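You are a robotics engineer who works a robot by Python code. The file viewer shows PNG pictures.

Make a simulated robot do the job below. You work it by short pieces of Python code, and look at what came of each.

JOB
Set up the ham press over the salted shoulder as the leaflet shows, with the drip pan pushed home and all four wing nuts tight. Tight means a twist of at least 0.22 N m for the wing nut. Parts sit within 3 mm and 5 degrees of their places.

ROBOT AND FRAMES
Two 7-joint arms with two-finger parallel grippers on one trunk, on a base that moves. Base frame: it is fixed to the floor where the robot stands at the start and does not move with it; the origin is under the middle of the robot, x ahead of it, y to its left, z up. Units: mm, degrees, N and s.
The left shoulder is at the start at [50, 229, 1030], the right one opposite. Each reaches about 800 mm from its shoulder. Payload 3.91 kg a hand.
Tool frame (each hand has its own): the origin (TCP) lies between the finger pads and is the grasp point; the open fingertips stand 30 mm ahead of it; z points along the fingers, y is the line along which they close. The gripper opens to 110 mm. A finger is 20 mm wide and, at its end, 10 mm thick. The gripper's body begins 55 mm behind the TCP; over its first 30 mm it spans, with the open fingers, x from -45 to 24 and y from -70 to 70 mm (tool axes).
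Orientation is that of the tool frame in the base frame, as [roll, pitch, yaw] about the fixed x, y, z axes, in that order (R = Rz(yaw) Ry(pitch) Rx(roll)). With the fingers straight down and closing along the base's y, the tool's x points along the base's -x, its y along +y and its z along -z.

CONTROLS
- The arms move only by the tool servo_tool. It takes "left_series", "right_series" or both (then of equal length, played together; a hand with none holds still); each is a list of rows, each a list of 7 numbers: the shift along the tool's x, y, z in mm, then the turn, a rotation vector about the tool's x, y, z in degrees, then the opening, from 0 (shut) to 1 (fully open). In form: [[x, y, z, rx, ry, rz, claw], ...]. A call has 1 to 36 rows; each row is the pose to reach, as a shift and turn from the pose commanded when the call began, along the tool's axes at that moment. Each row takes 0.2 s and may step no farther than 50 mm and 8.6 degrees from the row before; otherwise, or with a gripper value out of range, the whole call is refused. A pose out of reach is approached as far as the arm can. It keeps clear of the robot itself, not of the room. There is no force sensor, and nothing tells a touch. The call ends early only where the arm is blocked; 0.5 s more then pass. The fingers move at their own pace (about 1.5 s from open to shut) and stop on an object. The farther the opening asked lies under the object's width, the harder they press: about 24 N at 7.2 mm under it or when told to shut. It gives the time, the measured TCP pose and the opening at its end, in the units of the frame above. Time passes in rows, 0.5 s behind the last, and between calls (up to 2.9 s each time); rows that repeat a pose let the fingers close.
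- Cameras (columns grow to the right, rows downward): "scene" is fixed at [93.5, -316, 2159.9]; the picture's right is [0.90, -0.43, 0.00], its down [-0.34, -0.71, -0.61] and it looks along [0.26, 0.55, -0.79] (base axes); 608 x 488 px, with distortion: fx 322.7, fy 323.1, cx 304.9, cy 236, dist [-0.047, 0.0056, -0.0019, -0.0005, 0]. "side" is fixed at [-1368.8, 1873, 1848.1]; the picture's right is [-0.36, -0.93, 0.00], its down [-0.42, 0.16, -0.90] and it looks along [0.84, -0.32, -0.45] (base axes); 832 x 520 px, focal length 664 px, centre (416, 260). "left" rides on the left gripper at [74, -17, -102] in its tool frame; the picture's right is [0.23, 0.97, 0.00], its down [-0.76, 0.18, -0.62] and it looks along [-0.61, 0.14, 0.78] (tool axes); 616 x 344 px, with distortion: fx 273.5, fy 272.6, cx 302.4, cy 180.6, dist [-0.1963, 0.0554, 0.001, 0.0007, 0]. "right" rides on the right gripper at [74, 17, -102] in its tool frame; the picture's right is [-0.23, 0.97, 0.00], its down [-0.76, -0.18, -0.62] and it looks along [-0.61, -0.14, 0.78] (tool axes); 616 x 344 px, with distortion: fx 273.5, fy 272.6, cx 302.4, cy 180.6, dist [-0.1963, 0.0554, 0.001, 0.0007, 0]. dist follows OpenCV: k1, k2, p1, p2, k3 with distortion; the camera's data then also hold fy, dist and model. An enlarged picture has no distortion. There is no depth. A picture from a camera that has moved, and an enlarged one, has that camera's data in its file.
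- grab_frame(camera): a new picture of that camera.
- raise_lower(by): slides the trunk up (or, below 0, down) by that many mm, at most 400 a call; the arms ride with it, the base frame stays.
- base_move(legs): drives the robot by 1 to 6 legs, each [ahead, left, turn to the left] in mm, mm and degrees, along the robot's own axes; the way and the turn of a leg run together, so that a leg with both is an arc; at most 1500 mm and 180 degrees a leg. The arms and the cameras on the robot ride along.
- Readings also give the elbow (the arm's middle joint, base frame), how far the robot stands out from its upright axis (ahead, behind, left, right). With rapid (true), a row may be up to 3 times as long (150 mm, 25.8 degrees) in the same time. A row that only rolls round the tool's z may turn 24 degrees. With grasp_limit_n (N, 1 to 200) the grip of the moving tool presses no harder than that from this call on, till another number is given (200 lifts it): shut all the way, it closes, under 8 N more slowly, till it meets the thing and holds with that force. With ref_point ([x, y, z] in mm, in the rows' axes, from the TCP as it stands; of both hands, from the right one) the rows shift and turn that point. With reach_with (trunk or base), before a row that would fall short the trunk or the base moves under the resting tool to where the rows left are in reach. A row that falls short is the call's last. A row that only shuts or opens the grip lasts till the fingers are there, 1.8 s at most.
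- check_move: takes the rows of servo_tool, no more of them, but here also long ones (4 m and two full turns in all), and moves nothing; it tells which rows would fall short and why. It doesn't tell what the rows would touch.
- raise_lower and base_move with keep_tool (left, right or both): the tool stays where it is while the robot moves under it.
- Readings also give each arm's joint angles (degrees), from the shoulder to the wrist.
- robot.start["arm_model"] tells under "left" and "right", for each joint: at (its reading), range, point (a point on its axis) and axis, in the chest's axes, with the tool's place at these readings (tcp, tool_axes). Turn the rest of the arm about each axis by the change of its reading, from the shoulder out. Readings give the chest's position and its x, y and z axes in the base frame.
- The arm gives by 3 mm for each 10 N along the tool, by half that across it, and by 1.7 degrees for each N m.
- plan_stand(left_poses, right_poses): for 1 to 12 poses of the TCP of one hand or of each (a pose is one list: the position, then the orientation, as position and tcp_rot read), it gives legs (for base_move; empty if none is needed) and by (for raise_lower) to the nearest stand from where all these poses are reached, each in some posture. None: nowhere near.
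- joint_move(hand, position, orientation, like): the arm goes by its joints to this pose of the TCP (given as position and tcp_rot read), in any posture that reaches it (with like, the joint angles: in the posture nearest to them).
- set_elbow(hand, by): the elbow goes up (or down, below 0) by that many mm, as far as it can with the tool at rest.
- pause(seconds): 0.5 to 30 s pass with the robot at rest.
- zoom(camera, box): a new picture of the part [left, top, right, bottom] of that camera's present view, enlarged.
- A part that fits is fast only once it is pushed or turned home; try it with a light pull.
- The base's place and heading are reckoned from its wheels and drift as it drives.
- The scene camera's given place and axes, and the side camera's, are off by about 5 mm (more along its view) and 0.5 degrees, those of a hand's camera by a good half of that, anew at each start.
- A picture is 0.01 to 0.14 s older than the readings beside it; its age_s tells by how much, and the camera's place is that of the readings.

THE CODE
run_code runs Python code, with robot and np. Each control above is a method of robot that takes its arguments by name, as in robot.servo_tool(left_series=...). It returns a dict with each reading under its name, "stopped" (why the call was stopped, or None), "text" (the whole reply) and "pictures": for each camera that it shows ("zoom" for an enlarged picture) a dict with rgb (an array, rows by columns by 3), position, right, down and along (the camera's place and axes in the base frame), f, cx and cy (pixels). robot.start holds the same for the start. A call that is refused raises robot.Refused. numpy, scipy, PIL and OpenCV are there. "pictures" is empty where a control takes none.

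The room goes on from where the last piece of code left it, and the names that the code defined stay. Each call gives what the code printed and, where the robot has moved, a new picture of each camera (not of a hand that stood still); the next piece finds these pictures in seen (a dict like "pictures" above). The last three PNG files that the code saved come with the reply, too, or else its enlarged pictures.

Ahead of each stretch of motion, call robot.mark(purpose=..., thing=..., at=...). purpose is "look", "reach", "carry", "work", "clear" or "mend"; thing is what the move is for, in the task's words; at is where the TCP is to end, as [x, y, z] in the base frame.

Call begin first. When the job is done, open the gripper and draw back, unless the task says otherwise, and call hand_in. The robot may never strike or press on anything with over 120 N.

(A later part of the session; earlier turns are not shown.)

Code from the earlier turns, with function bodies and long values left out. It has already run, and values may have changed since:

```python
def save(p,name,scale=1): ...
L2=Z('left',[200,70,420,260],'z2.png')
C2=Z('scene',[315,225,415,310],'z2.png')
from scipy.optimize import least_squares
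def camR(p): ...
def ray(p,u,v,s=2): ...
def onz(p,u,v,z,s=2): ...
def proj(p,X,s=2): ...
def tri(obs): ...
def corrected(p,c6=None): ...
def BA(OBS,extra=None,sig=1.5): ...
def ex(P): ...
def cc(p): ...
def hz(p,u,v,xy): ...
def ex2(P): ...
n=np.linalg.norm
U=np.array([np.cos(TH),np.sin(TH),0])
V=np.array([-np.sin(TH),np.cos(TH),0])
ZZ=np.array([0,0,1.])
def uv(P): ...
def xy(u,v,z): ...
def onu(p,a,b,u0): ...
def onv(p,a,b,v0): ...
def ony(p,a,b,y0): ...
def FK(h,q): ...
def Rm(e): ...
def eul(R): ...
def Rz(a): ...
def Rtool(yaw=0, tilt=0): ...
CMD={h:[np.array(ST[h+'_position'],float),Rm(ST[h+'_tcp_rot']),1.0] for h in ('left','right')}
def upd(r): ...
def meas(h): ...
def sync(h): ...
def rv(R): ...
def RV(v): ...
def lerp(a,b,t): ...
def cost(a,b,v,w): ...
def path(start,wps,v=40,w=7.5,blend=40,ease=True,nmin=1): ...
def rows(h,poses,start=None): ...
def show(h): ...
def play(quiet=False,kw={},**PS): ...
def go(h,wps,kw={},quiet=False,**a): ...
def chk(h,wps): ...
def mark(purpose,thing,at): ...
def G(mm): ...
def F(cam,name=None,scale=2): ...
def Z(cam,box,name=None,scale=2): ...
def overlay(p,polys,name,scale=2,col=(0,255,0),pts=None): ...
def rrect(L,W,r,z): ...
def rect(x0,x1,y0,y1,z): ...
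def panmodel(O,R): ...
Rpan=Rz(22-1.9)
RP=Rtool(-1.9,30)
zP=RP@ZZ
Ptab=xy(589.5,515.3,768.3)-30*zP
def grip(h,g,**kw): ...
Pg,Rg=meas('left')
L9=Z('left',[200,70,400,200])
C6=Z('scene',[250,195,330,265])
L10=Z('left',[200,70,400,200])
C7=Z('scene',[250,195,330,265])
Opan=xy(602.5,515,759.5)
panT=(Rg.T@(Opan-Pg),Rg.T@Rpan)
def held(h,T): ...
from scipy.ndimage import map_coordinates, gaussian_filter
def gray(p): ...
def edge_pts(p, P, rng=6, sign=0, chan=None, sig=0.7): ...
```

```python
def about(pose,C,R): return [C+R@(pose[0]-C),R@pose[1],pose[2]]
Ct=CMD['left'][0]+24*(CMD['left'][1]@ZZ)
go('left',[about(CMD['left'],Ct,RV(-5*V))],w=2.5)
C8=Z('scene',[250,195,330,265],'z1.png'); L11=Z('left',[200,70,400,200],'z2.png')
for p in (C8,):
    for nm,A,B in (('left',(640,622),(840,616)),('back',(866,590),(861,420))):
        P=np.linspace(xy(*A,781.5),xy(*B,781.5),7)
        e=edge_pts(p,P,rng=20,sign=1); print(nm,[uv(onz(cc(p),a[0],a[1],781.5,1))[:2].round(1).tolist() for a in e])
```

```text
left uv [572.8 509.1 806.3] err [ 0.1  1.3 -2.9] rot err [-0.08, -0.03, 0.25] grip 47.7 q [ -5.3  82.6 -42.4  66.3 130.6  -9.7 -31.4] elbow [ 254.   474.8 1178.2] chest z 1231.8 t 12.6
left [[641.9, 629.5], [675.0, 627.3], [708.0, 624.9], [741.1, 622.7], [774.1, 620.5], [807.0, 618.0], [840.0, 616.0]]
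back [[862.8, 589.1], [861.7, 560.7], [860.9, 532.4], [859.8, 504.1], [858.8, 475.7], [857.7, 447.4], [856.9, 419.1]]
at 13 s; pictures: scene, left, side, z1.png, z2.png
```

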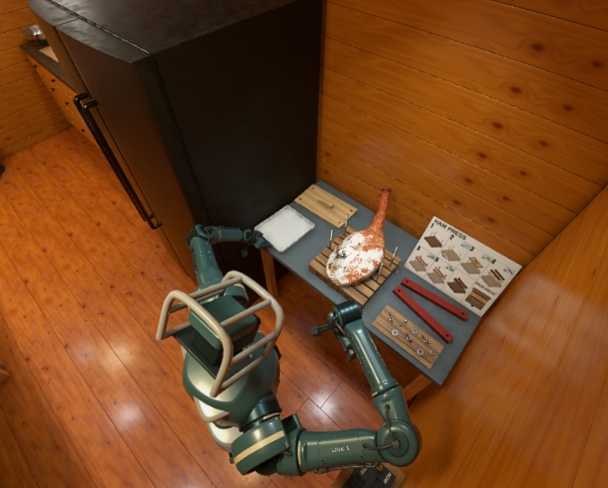

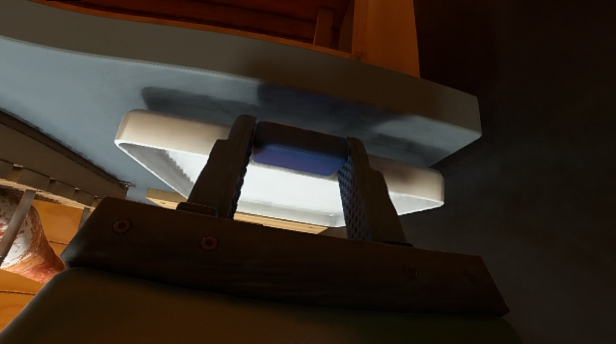

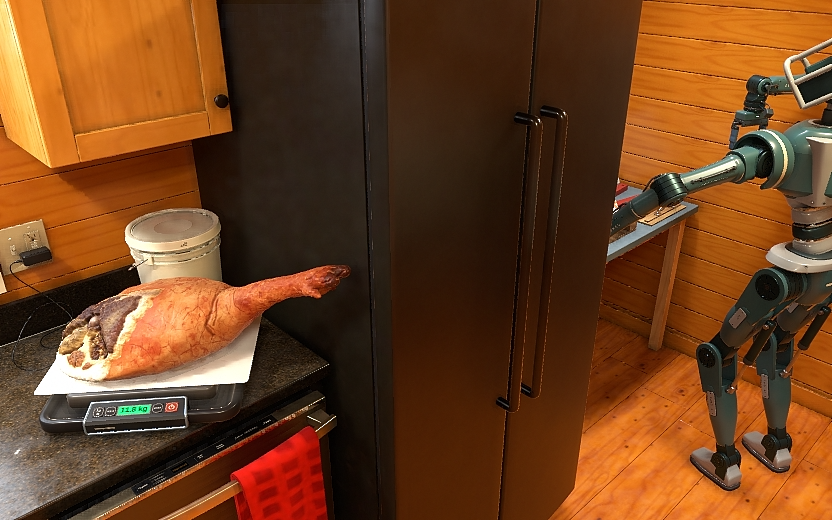

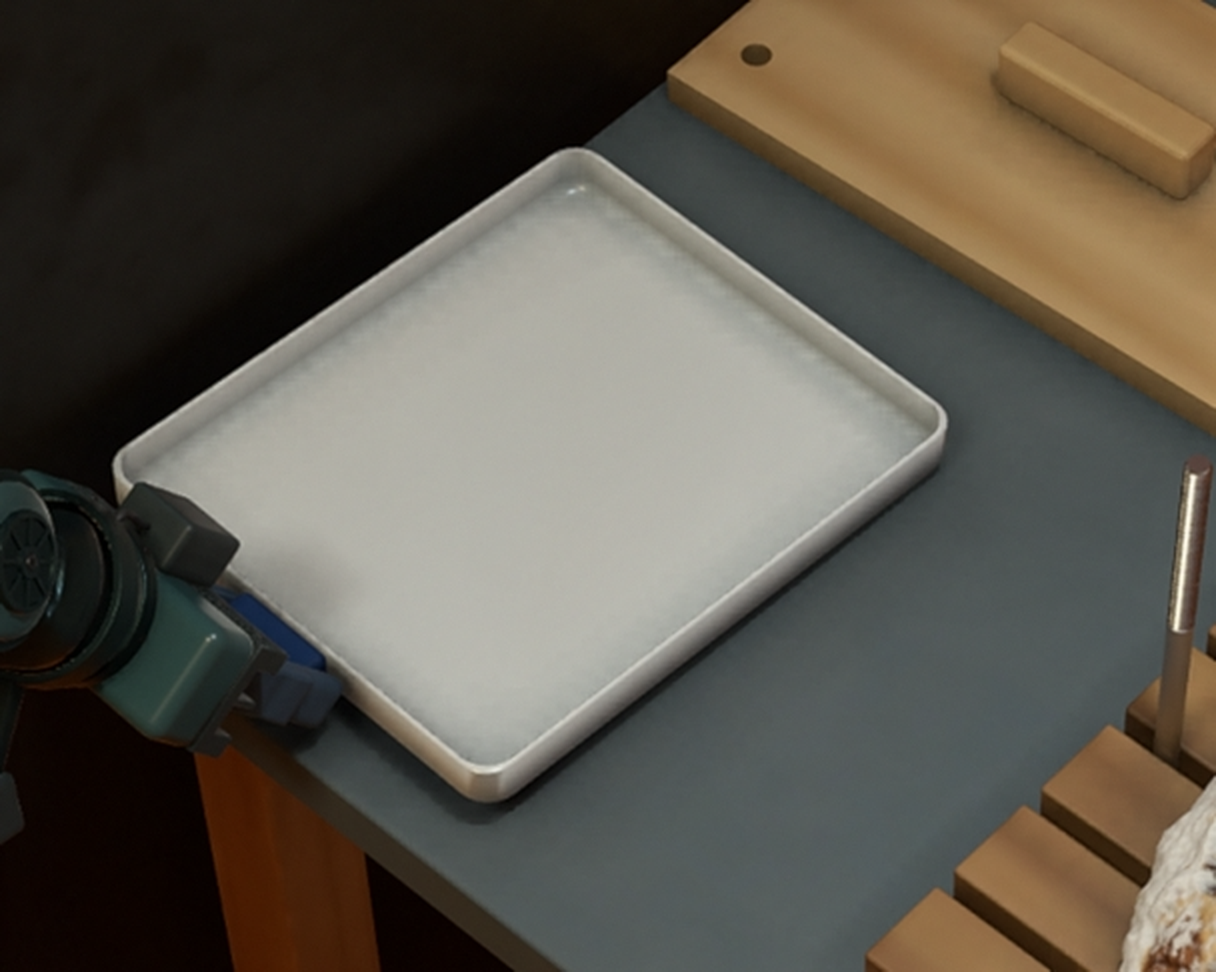

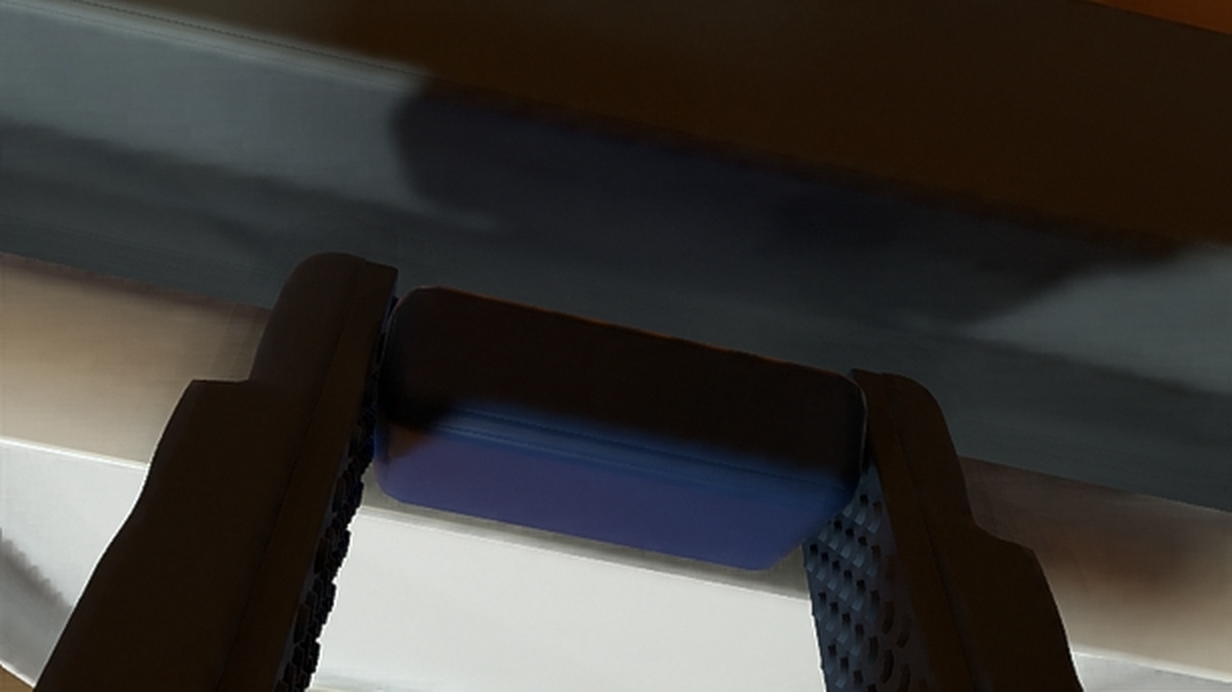

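```python
P0,R0,_=CMD['left']; Ct=P0+24*(R0@ZZ); print(uv(Ct))
Rset=Rtool(0,32); Cset=xy(566,392,Ct[2]-14); Pset=Cset-24*(Rset@ZZ)
for yaw in (90,-90):
    R=Rtool(yaw,0)
    print(yaw); chk('left',[(Pset,Rset,0),(Pset-35*(Rset@ZZ),Rset,.6),(xy(566,392,835),Rtool(yaw/2,10),.5),(xy(566,392,830),R,.5),(xy(566,392,795),R,.5),(xy(566,392,810),R,0),(xy(335,380,810),R,0),(xy(335,72,810),R,0),(xy(540,72,808),R,0),(xy(500,72,830),Rtool(yaw,0),0),(xy(570,72,805),RV(-20*V)@R,0)])
def ham_top():
    pass
print('ham front',[uv(tri(o)[0]) for o in ([(cc(C2),303,345),(cc(L2),700,445)],)])
```

```text
[586.5 507.4 789.5]
90
every row is in reach
-90
every row is in reach
ham front [array([694.4, 115.9, 928.5])]
at 13 s; pictures: scene, side
```

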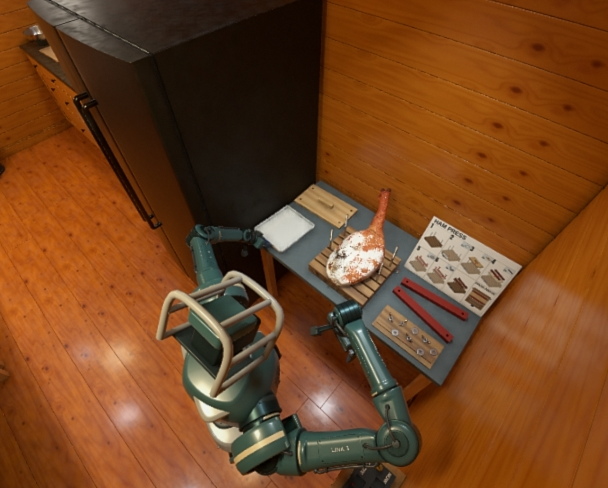

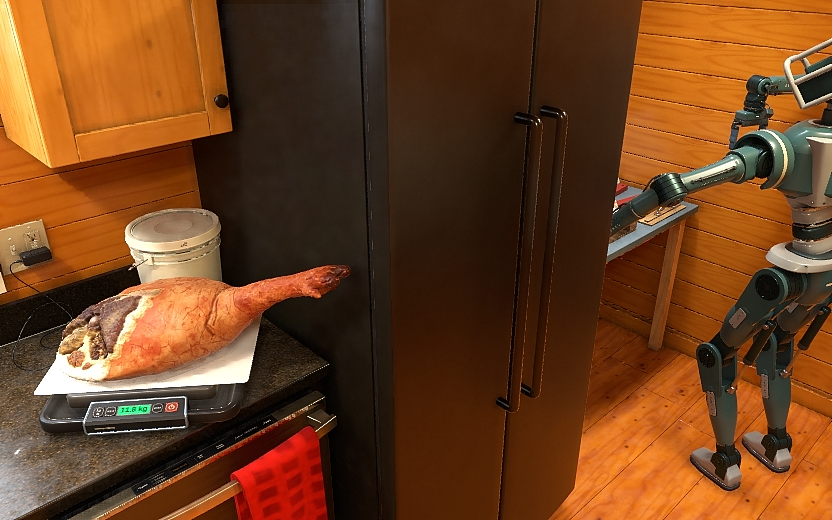

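```python
Cset=xy(566,392,Ct[2]-14.5); Pset=Cset-24*(Rset@ZZ)
mark('mend','drip pan',xy(566,392,795))
go('left',[(Pset+[0,0,8]+12*V,Rset,0),(Pset,Rset,0)],v=22,blend=10)
grip('left',G(64))
RA=Rtool(-90,0)
go('left',[(Pset+[0,0,30]-8*U,Rtool(-5,28),G(64)),(xy(566,392,828),RA,G(56))],v=25,w=8,blend=20)
C9=Z('scene',[262,205,342,275]); L12=F('left')
Opan=xy(580,392,759.5); Rpan=Rz(22)
overlay(C9,panmodel(Opan,Rpan),'z1.png'); overlay(L12,panmodel(Opan,Rpan),'z2.png')
```

```text
left uv [554.9 392.  794.3] err [ 1.7 -0.  -1. ] rot err [0.19, -0.25, 0.05] grip 47.6 q [  5.8  82.  -52.2  87.6  35.6 -20.5  67.4] elbow [ 264.9  471.7 1174.4] chest z 1231.8 t 14.8
left uv [552.6 392.1 793.7] err [-0.6  0.1 -1.6] rot err [0.19, -0.25, 0.05] grip 63.6 q [  5.2  82.3 -52.1  87.9  34.7 -20.3  68.5] elbow [ 260.5  471.3 1174.7] chest z 1231.8 t 15.9
left uv [566.  394.3 825.6] err [ 0.   2.3 -2.4] rot err [-0.08, 0.19, 0.2] grip 55.7 q [ 31.2  73.5 -54.9  69.2  84.  -64.4 -75.6] elbow [ 299.7  439.4 1147.5] chest z 1232.3 t 19.2
at 19 s; pictures: scene, left, side, z1.png, z2.png
```

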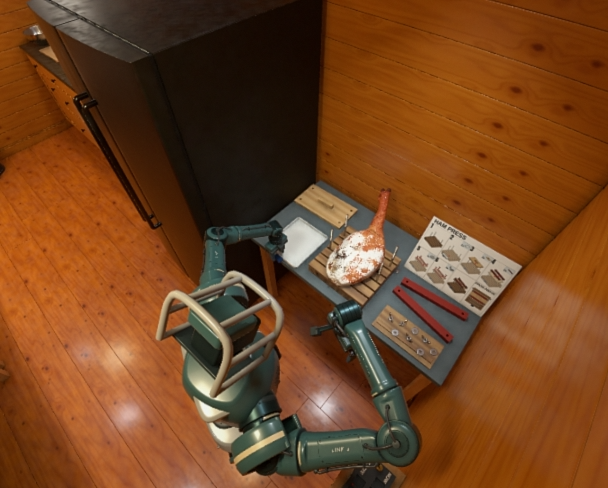

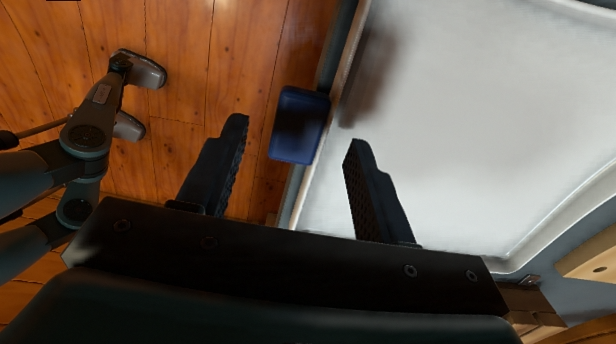

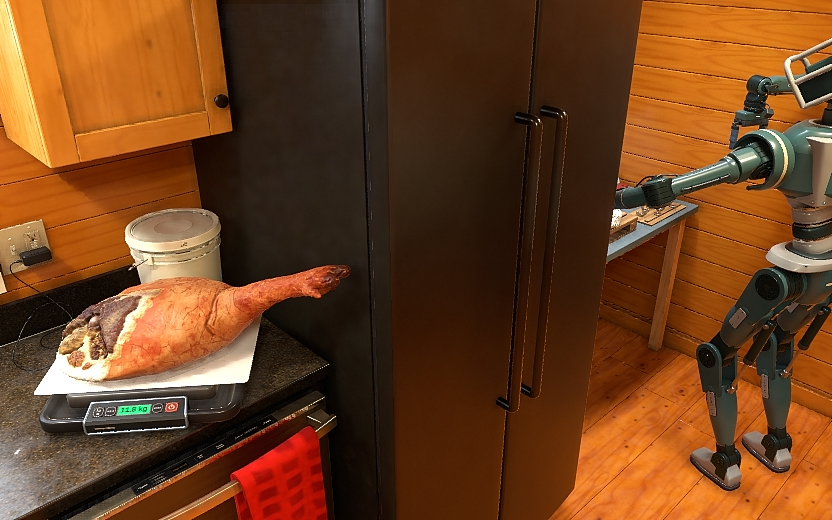

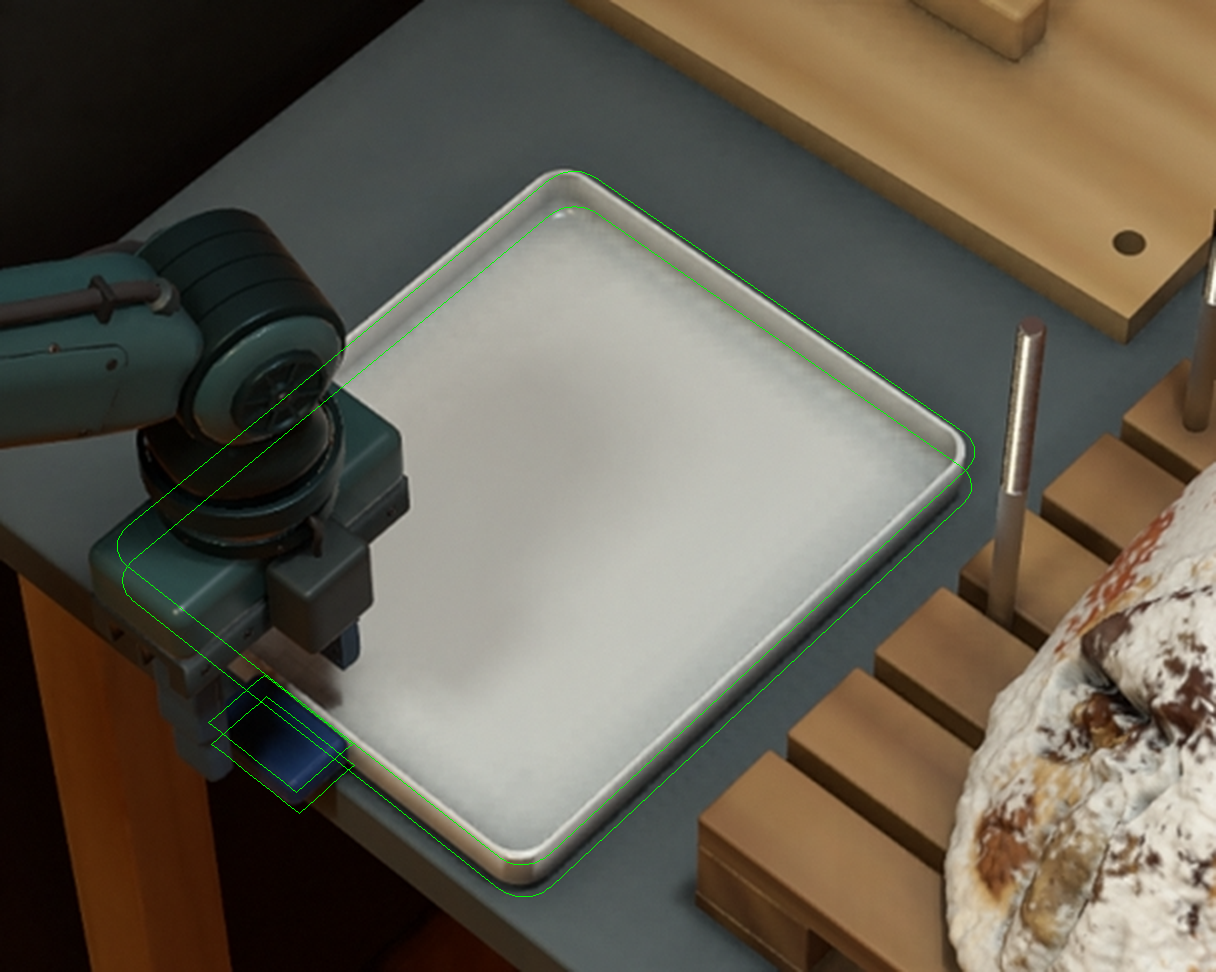

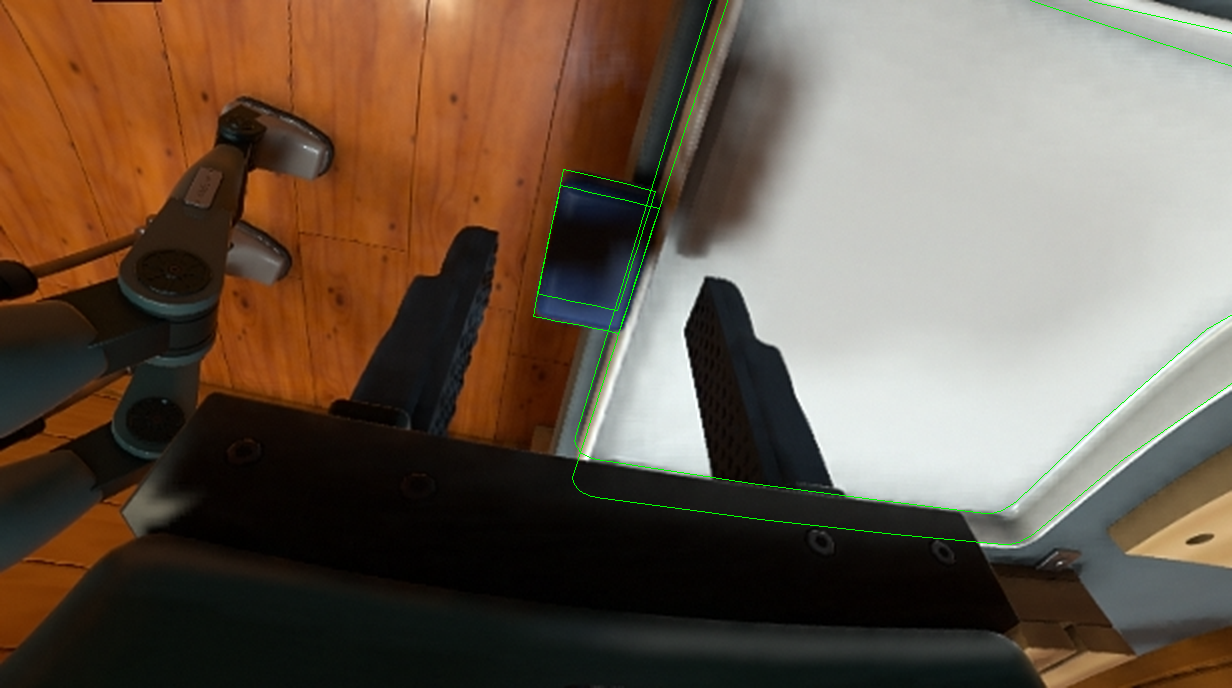

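```python
CMD['left'][0]=meas('left')[0]
mark('reach','drip pan',xy(567,393.3,795.3))
go('left',[(xy(567,393.3,795.3),RA,G(54))],v=15)
grip('left',0)
Pg,Rg=meas('left')
L13=Z('left',[220,70,400,200]); C10=Z('scene',[262,205,342,275])
mark('carry','drip pan',xy(540,72.5,808))
go('left',[(CMD['left'][0]+[0,0,18]-6*U,CMD['left'][1],0)],v=9)
L14=Z('left',[220,70,400,200],'z2.png'); C11=Z('scene',[262,205,342,275])
def panmodel(O,R): return [O+P@R.T for P in (rrect(260,220,13,22),rrect(260,220,13,0),rect(-29,0,-23,23,21),rect(-29,0,-23,23,7))]
Opan=xy(580.5,394.7,759.5)
panT=(Rg.T@(Opan-Pg),Rg.T@Rpan)
overlay(C10,panmodel(Opan,Rpan),'z1.png');overlay(C11,panmodel(*held('left',panT)),'z3.png')
```

```text
left uv [568.9 391.3 796.9] err [ 1.9 -2.   1.6] rot err [0.22, -0.02, 0.3] grip 53.8 q [ 30.5  69.4 -55.4  64.4  82.5 -62.  -77. ] elbow [ 305.1  427.3 1129.4] chest z 1232.3 t 20.5
left uv [568.7 391.4 796.9] err [ 1.7 -1.9  1.6] rot err [0.19, 0.08, 0.3] grip 32.6 q [ 30.5  69.4 -55.4  64.4  82.5 -62.  -77. ] elbow [ 305.1  427.3 1129.4] chest z 1232.3 t 21.3
left uv [560.9 390.5 813.1] err [-0.1 -2.8 -0.2] rot err [0.19, 0.08, 0.2] grip 32.6 q [ 29.6  72.8 -55.   69.6  83.2 -62.6 -74.6] elbow [ 299.3  438.5 1144.7] chest z 1232.3 t 22.6
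at 23 s; pictures: scene, left, side, z2.png, z1.png, z3.png
```

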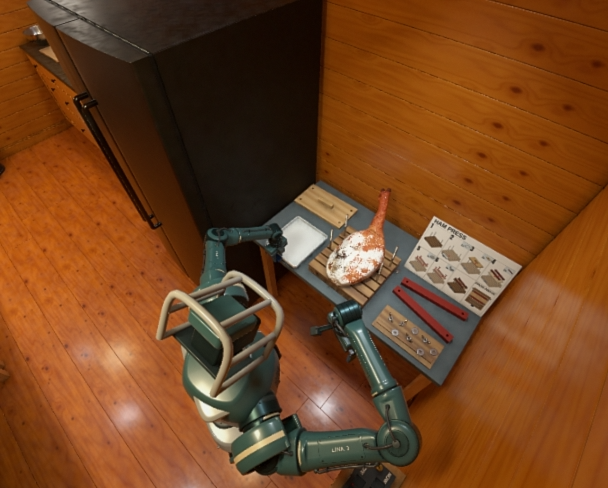

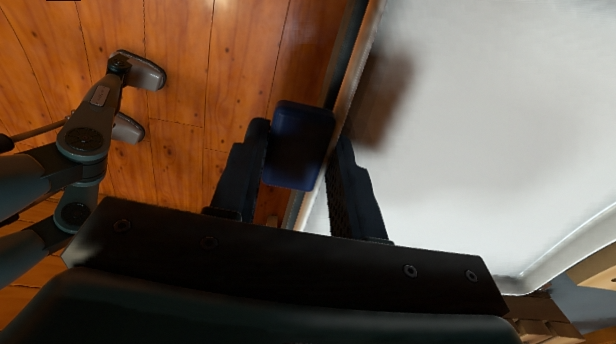

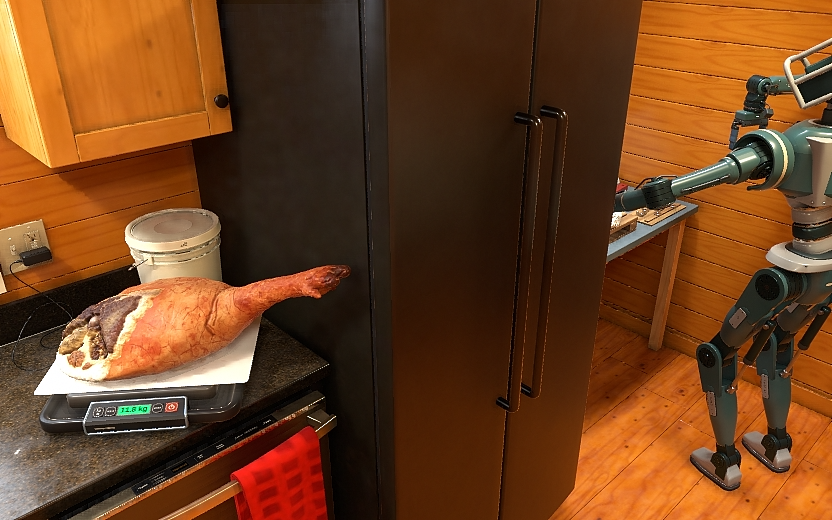

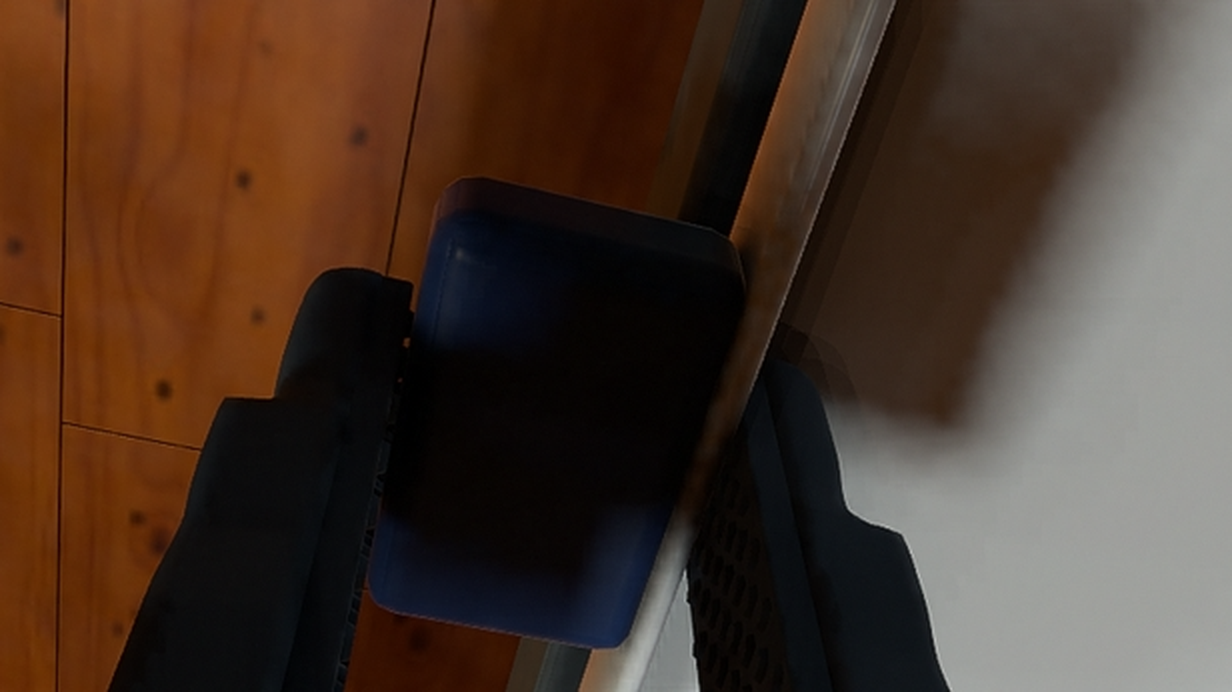

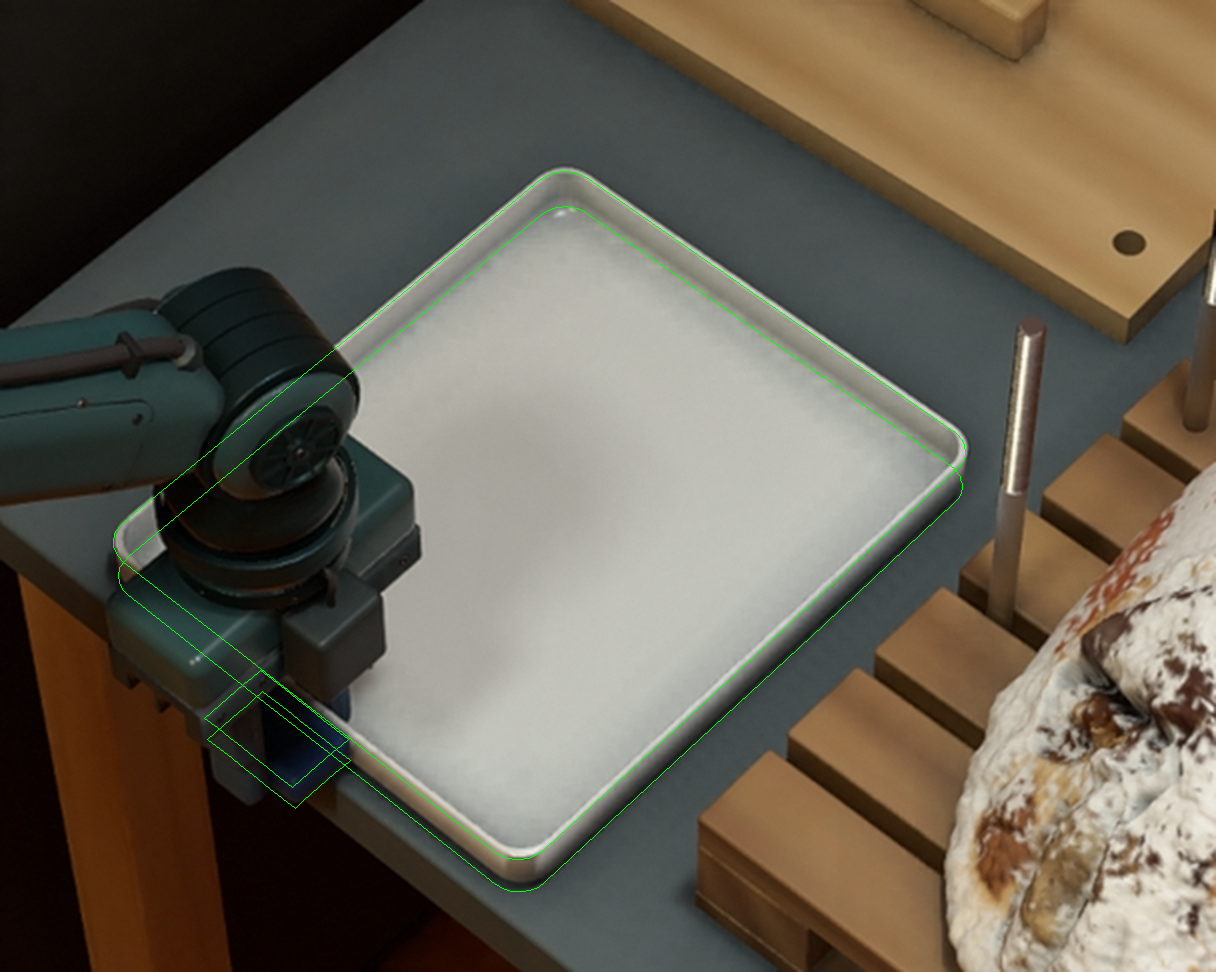

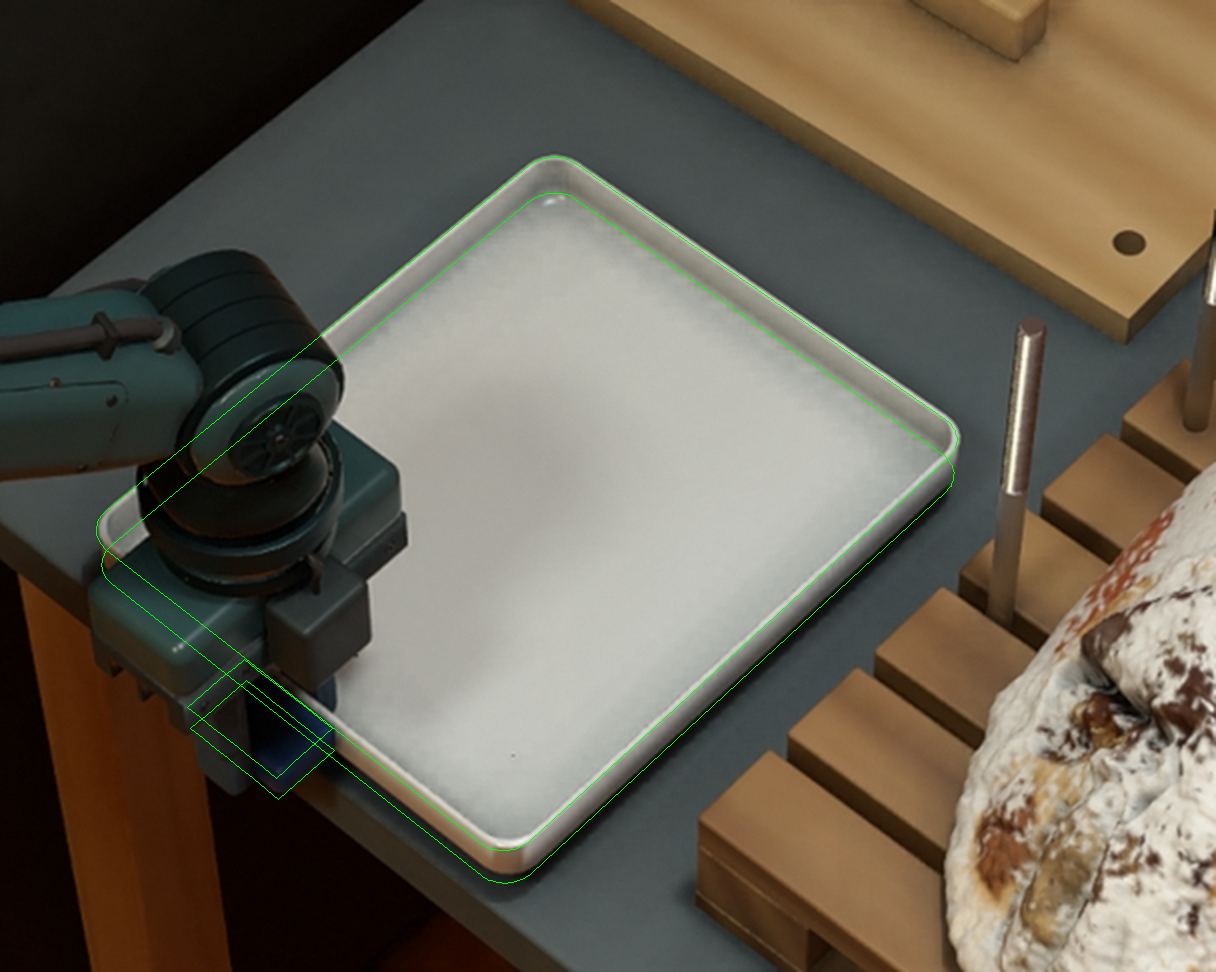

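```python
def pose_for(T,O,R):  # tool pose that puts the held thing at O,R
    Rt=R@T[1].T; return O-Rt@T[0],Rt
CMD['left'][0]=meas('left')[0]+np.array([0,0,0.])
Pp,Rp=pose_for(panT,xy(354,72.5,773),Rz(22)); print(uv(Pp),rv(Rp@RA.T))
Rp=RA
Pp=xy(354-11.8,69.2,810.5)
wp=[(xy(336,372,815),RA,0),(xy(336,110,813),RA,0),(Pp,RA,0)]
chk('left',wp)
go('left',wp,v=32,blend=30)
C12=Z('scene',[290,240,370,315]); R4=Z('right',[480,20,616,130]); D2=Z('side',[600,195,660,255])
def basemodel():
    f=lambda P:np.array([xy(*a) for a in P])
    return [f([(624,-40.3,769),(624,185.2,769),(624,185.2,799),(624,-40.3,799),(624,-40.3,769)]),f([(624,-92.6,759.5),(624,237.6,759.5),(624,237.6,816.3),(624,-92.6,816.3),(624,-92.6,759.5)])]
M=panmodel(*held('left',panT))+basemodel()
overlay(C12,M,'z1.png');overlay(R4,M,'z2.png');overlay(D2,M,'z3.png')
```

```text
[342.2  69.2 810.4] [0.2 0.1 0.3]
every row is in reach
left uv [343.6  69.7 809.6] err [ 1.4  0.5 -0.9] rot err [-0.17, -0.39, -0.2] grip 32.6 q [ 26.7  50.6 -66.9 121.3  43.3 -84.2  -3.3] elbow [ 314.3  366.6 1042. ] chest z 1227.2 t 26.7
at 27 s; pictures: scene, left, side, z1.png, z2.png, z3.png
```

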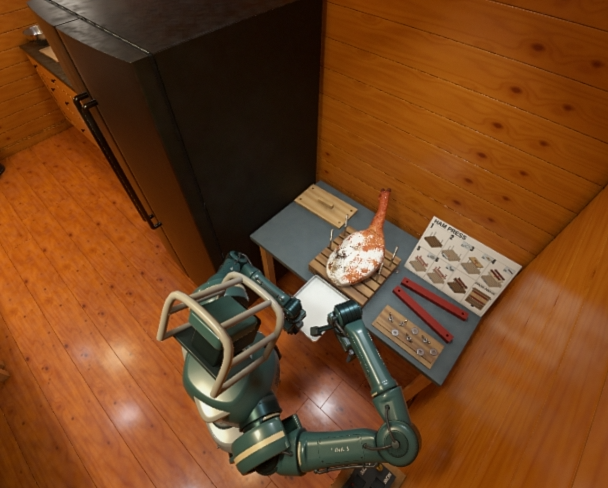

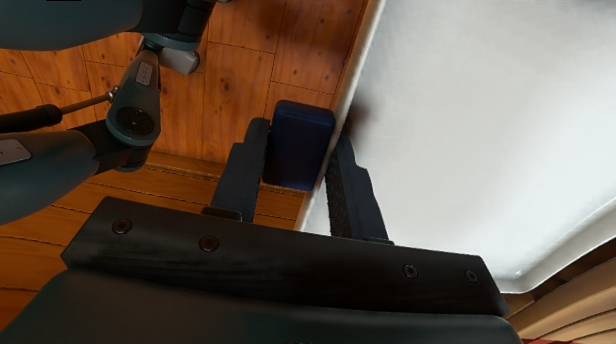

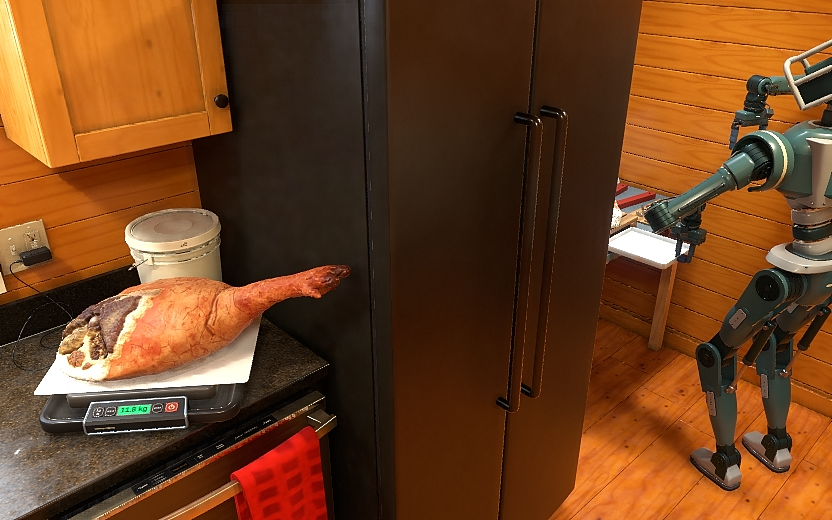

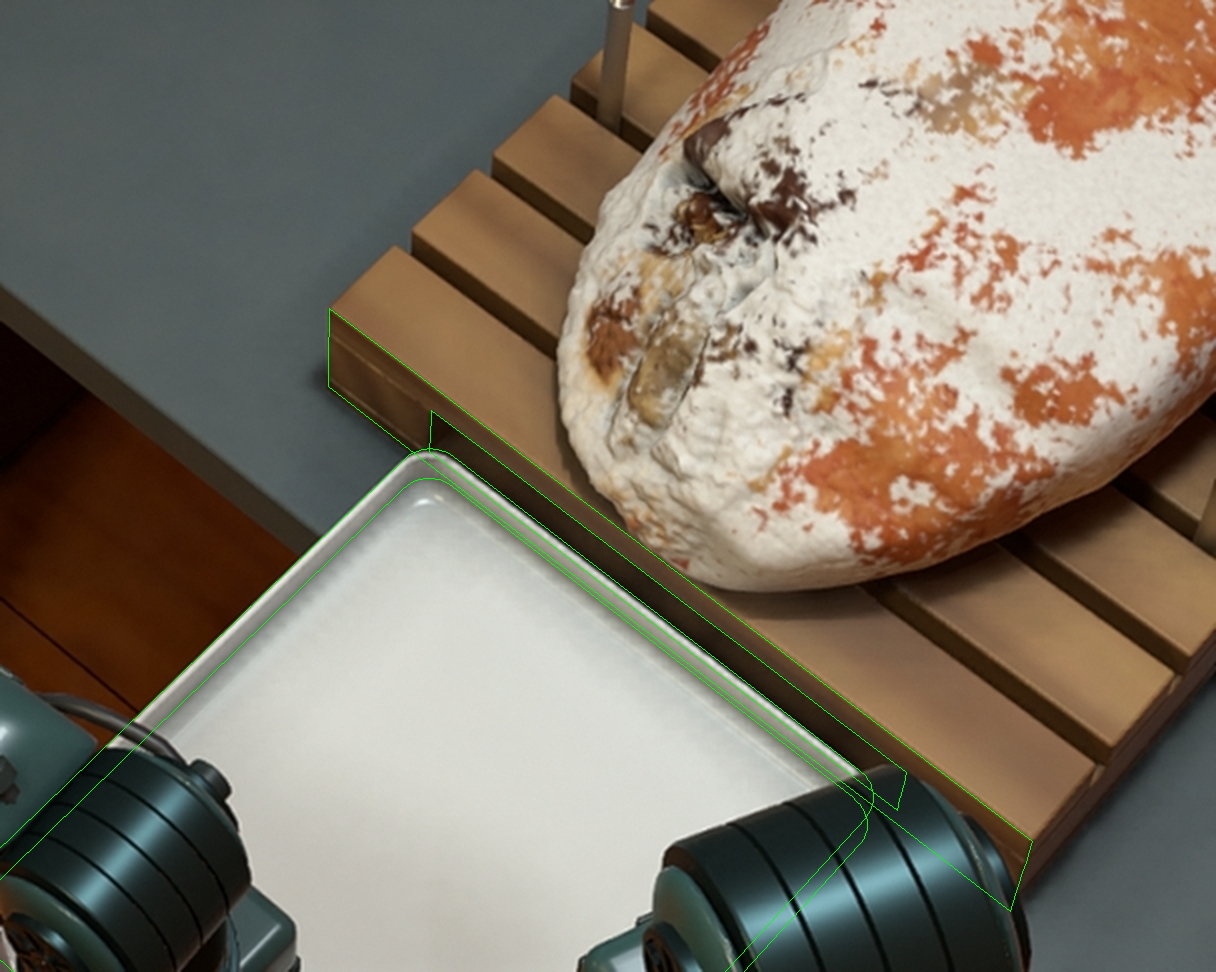

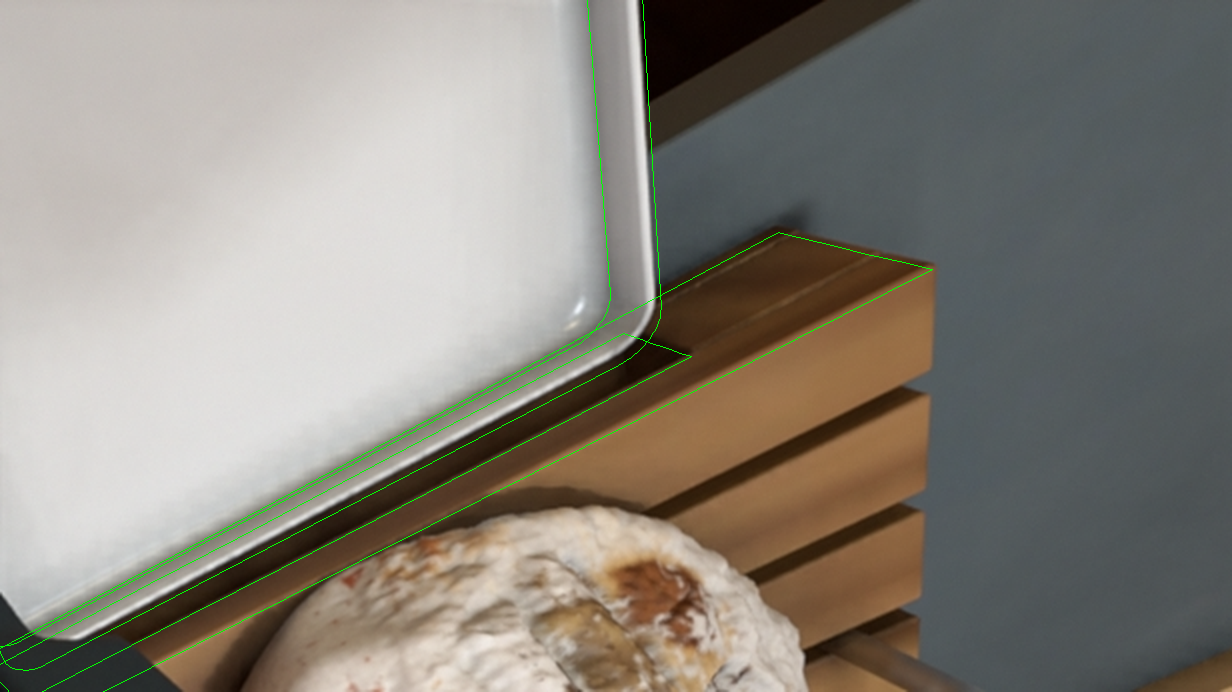

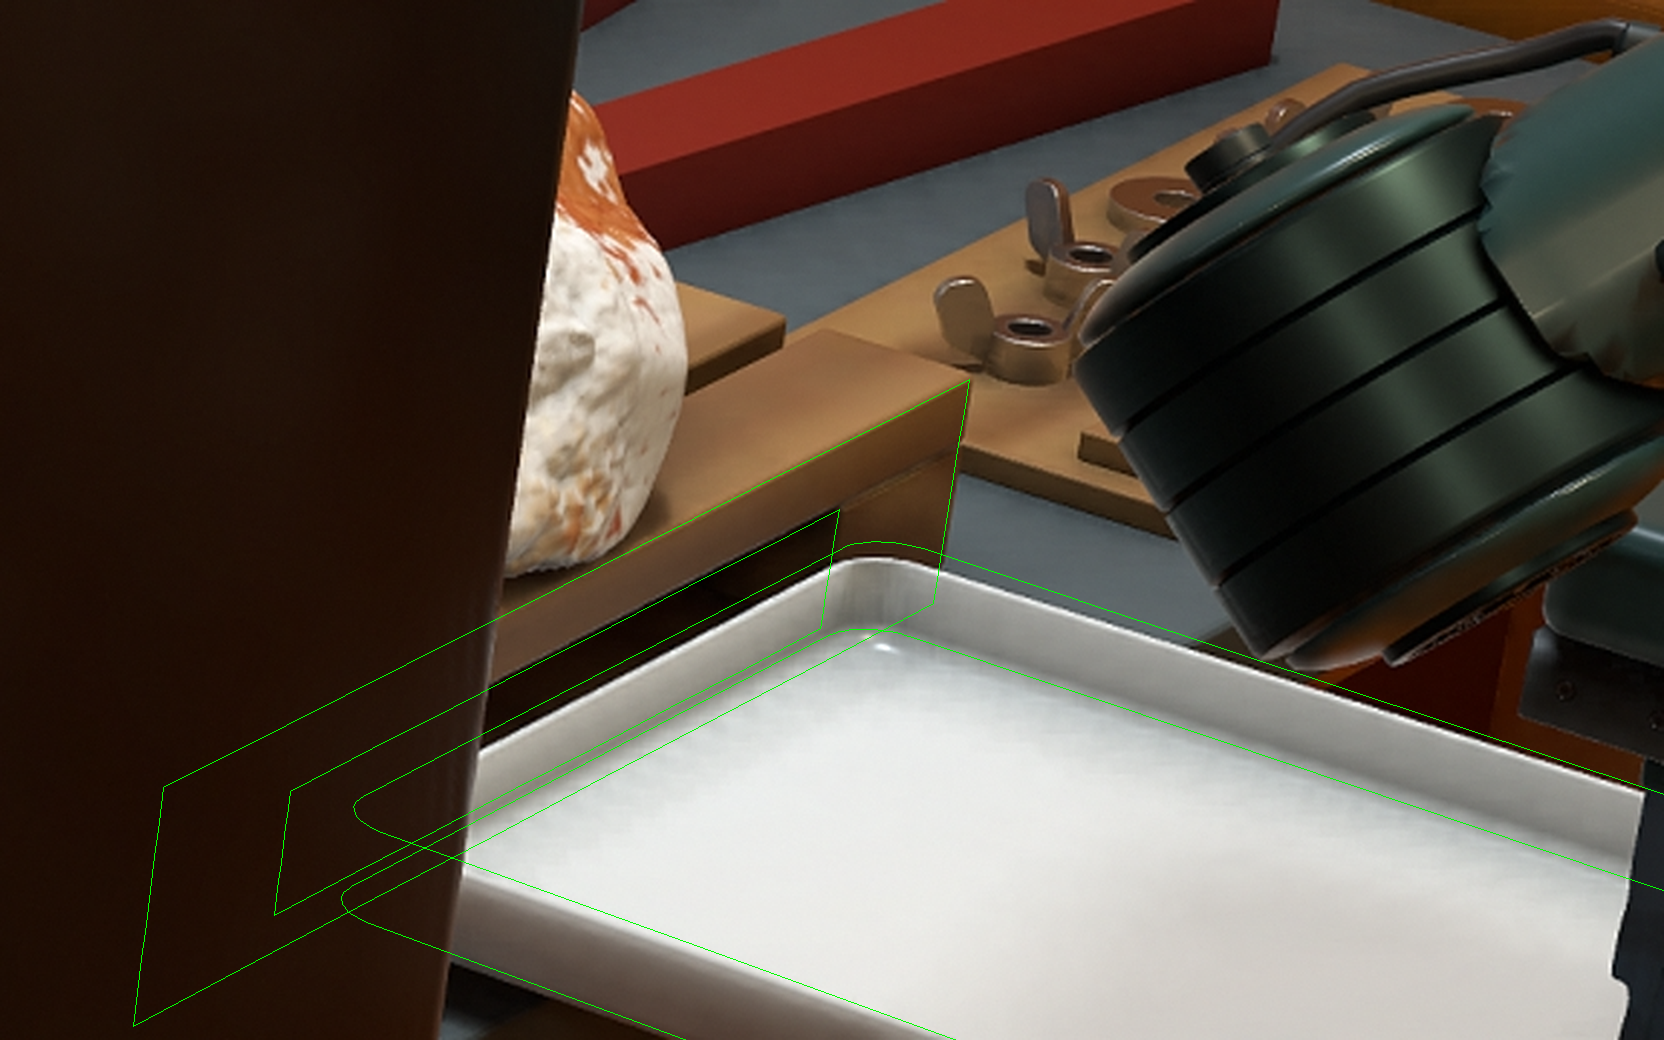

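```python
def line_res(p,px,A,B):
    q=cc(p); a=proj(q,A,1); b=proj(q,B,1); t=(b-a)/n(b-a); d=n(np.array((A+B)/2)-q['position'])/q['f']
    return ((px-a)@np.array([-t[1],t[0]]))*d
O0,R0=held('left',panT)
segs={'left':((60,110,22),(245,110,22)),'far':((260,95,22),(260,-70,22)),'right':((245,-110,22),(70,-110,22)),'farR':((260,-10,22),(260,-95,22)),'leftS':((130,110,22),(245,110,22))}
E=[]
for p,k in ((C12,'leftS'),(C12,'far'),(R4,'leftS'),(R4,'far'),(D2,'right'),(D2,'farR')):
    A,B=[O0+R0@np.array(a,float) for a in segs[k]]
    best=None
    for sg in (1,-1):
        e=edge_pts(p,np.linspace(A,B,12),rng=12,sign=sg)
        if best is None or e[:,2].mean()>best[:,2].mean(): best=e
    print(p['cam'],k,line_res(p,best[:,:2],A,B)); E.append((p,k,best[:,:2]))
def f(x):
    O=O0+xy(*x[:3]); R=RV(xy(*x[3:6]))@R0
    return np.concatenate([line_res(p,e,*[O+R@np.array(a,float) for a in segs[k]]) for p,k,e in E]+[x[:3]/8,x[3:]/1])
s=least_squares(f,np.zeros(6),loss='soft_l1',f_scale=.5); x=s.x; O=O0+xy(*x[:3]); R=RV(xy(*x[3:6]))@R0
print(np.round(x,2).tolist(),np.abs(s.fun).mean())
for a in ((260,110,22),(260,-110,22),(0,0,22)): print(a,uv(O+R@np.array(a,float)),uv(O0+R0@np.array(a,float)))
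```

```text
scene leftS [ 0.2 -0.   0.2 -0.   0.   0.  -0.  -0.   0.2  0.2  0.  -0. ]
scene far [1.3 1.1 1.3 0.9 1.1 1.1 0.9 0.9 0.8 0.8 0.8 0.8]
right leftS [1.  2.2 2.2 1.9 2.2 2.9 2.9 2.9 2.7 2.9 2.7 3.1]
right far [5.  4.8 4.6 4.3 4.3 4.3 4.1 3.8 3.6 3.6 3.6 3.4]
side right [3.7 3.6 3.1 3.  2.6 2.4 2.4 2.  1.9 1.5 1.3 1. ]
side farR [3.1 3.  3.1 3.  3.  2.9 2.7 2.6 2.6 2.7 2.6 2.9]
[0.06, 1.18, -0.38, -0.68, 0.98, 0.11] 0.35121010095248495
(260, 110, 22) [616.6 182.4 788.5] [616.5 180.5 794.7]
(260, -110, 22) [615.2 -37.6 793.1] [614.5 -39.5 796.6]
(0, 0, 22) [355.9  74.2 793.8] [355.5  72.8 794.2]
at 27 s; pictures: none, as the robot has not moved
```

```python
Rin=RV(-0.5*V+0.3*U)@RA
P1=CMD['left'][0]+[0,0,1.2]
go('left',[(P1+2*U,Rin,0),(P1+32*U,Rin,0)],v=8,blend=2)
e=uv(meas('left')[0]-CMD['left'][0])
if e[0]>-2.0:
    go('left',[(P1+(553-uv(P1)[0])*U+[0,0,-1.0],RV(-0.1*V+0.2*U)@RA,0)],v=24)
C13=Z('scene',[290,240,370,315]); R5=Z('right',[480,20,616,130]); D3=Z('side',[600,195,660,255])
M=panmodel(*held('left',panT))+basemodel()
overlay(C13,M,'z1.png');overlay(R5,M,'z2.png');overlay(D3,M,'z3.png')
```

```text
left uv [354.   76.9 808.8] err [-20.2   7.7  -2.9] rot err [0.18, 2.0, -1.28] grip 33.0 q [ 28.5  50.6 -66.4 118.4  46.9 -84.9  -7.3] elbow [ 312.8  365.3 1048.9] chest z 1227.0 t 28.1
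at 28 s; pictures: scene, right, left, side, z1.png, z2.png, z3.png
```

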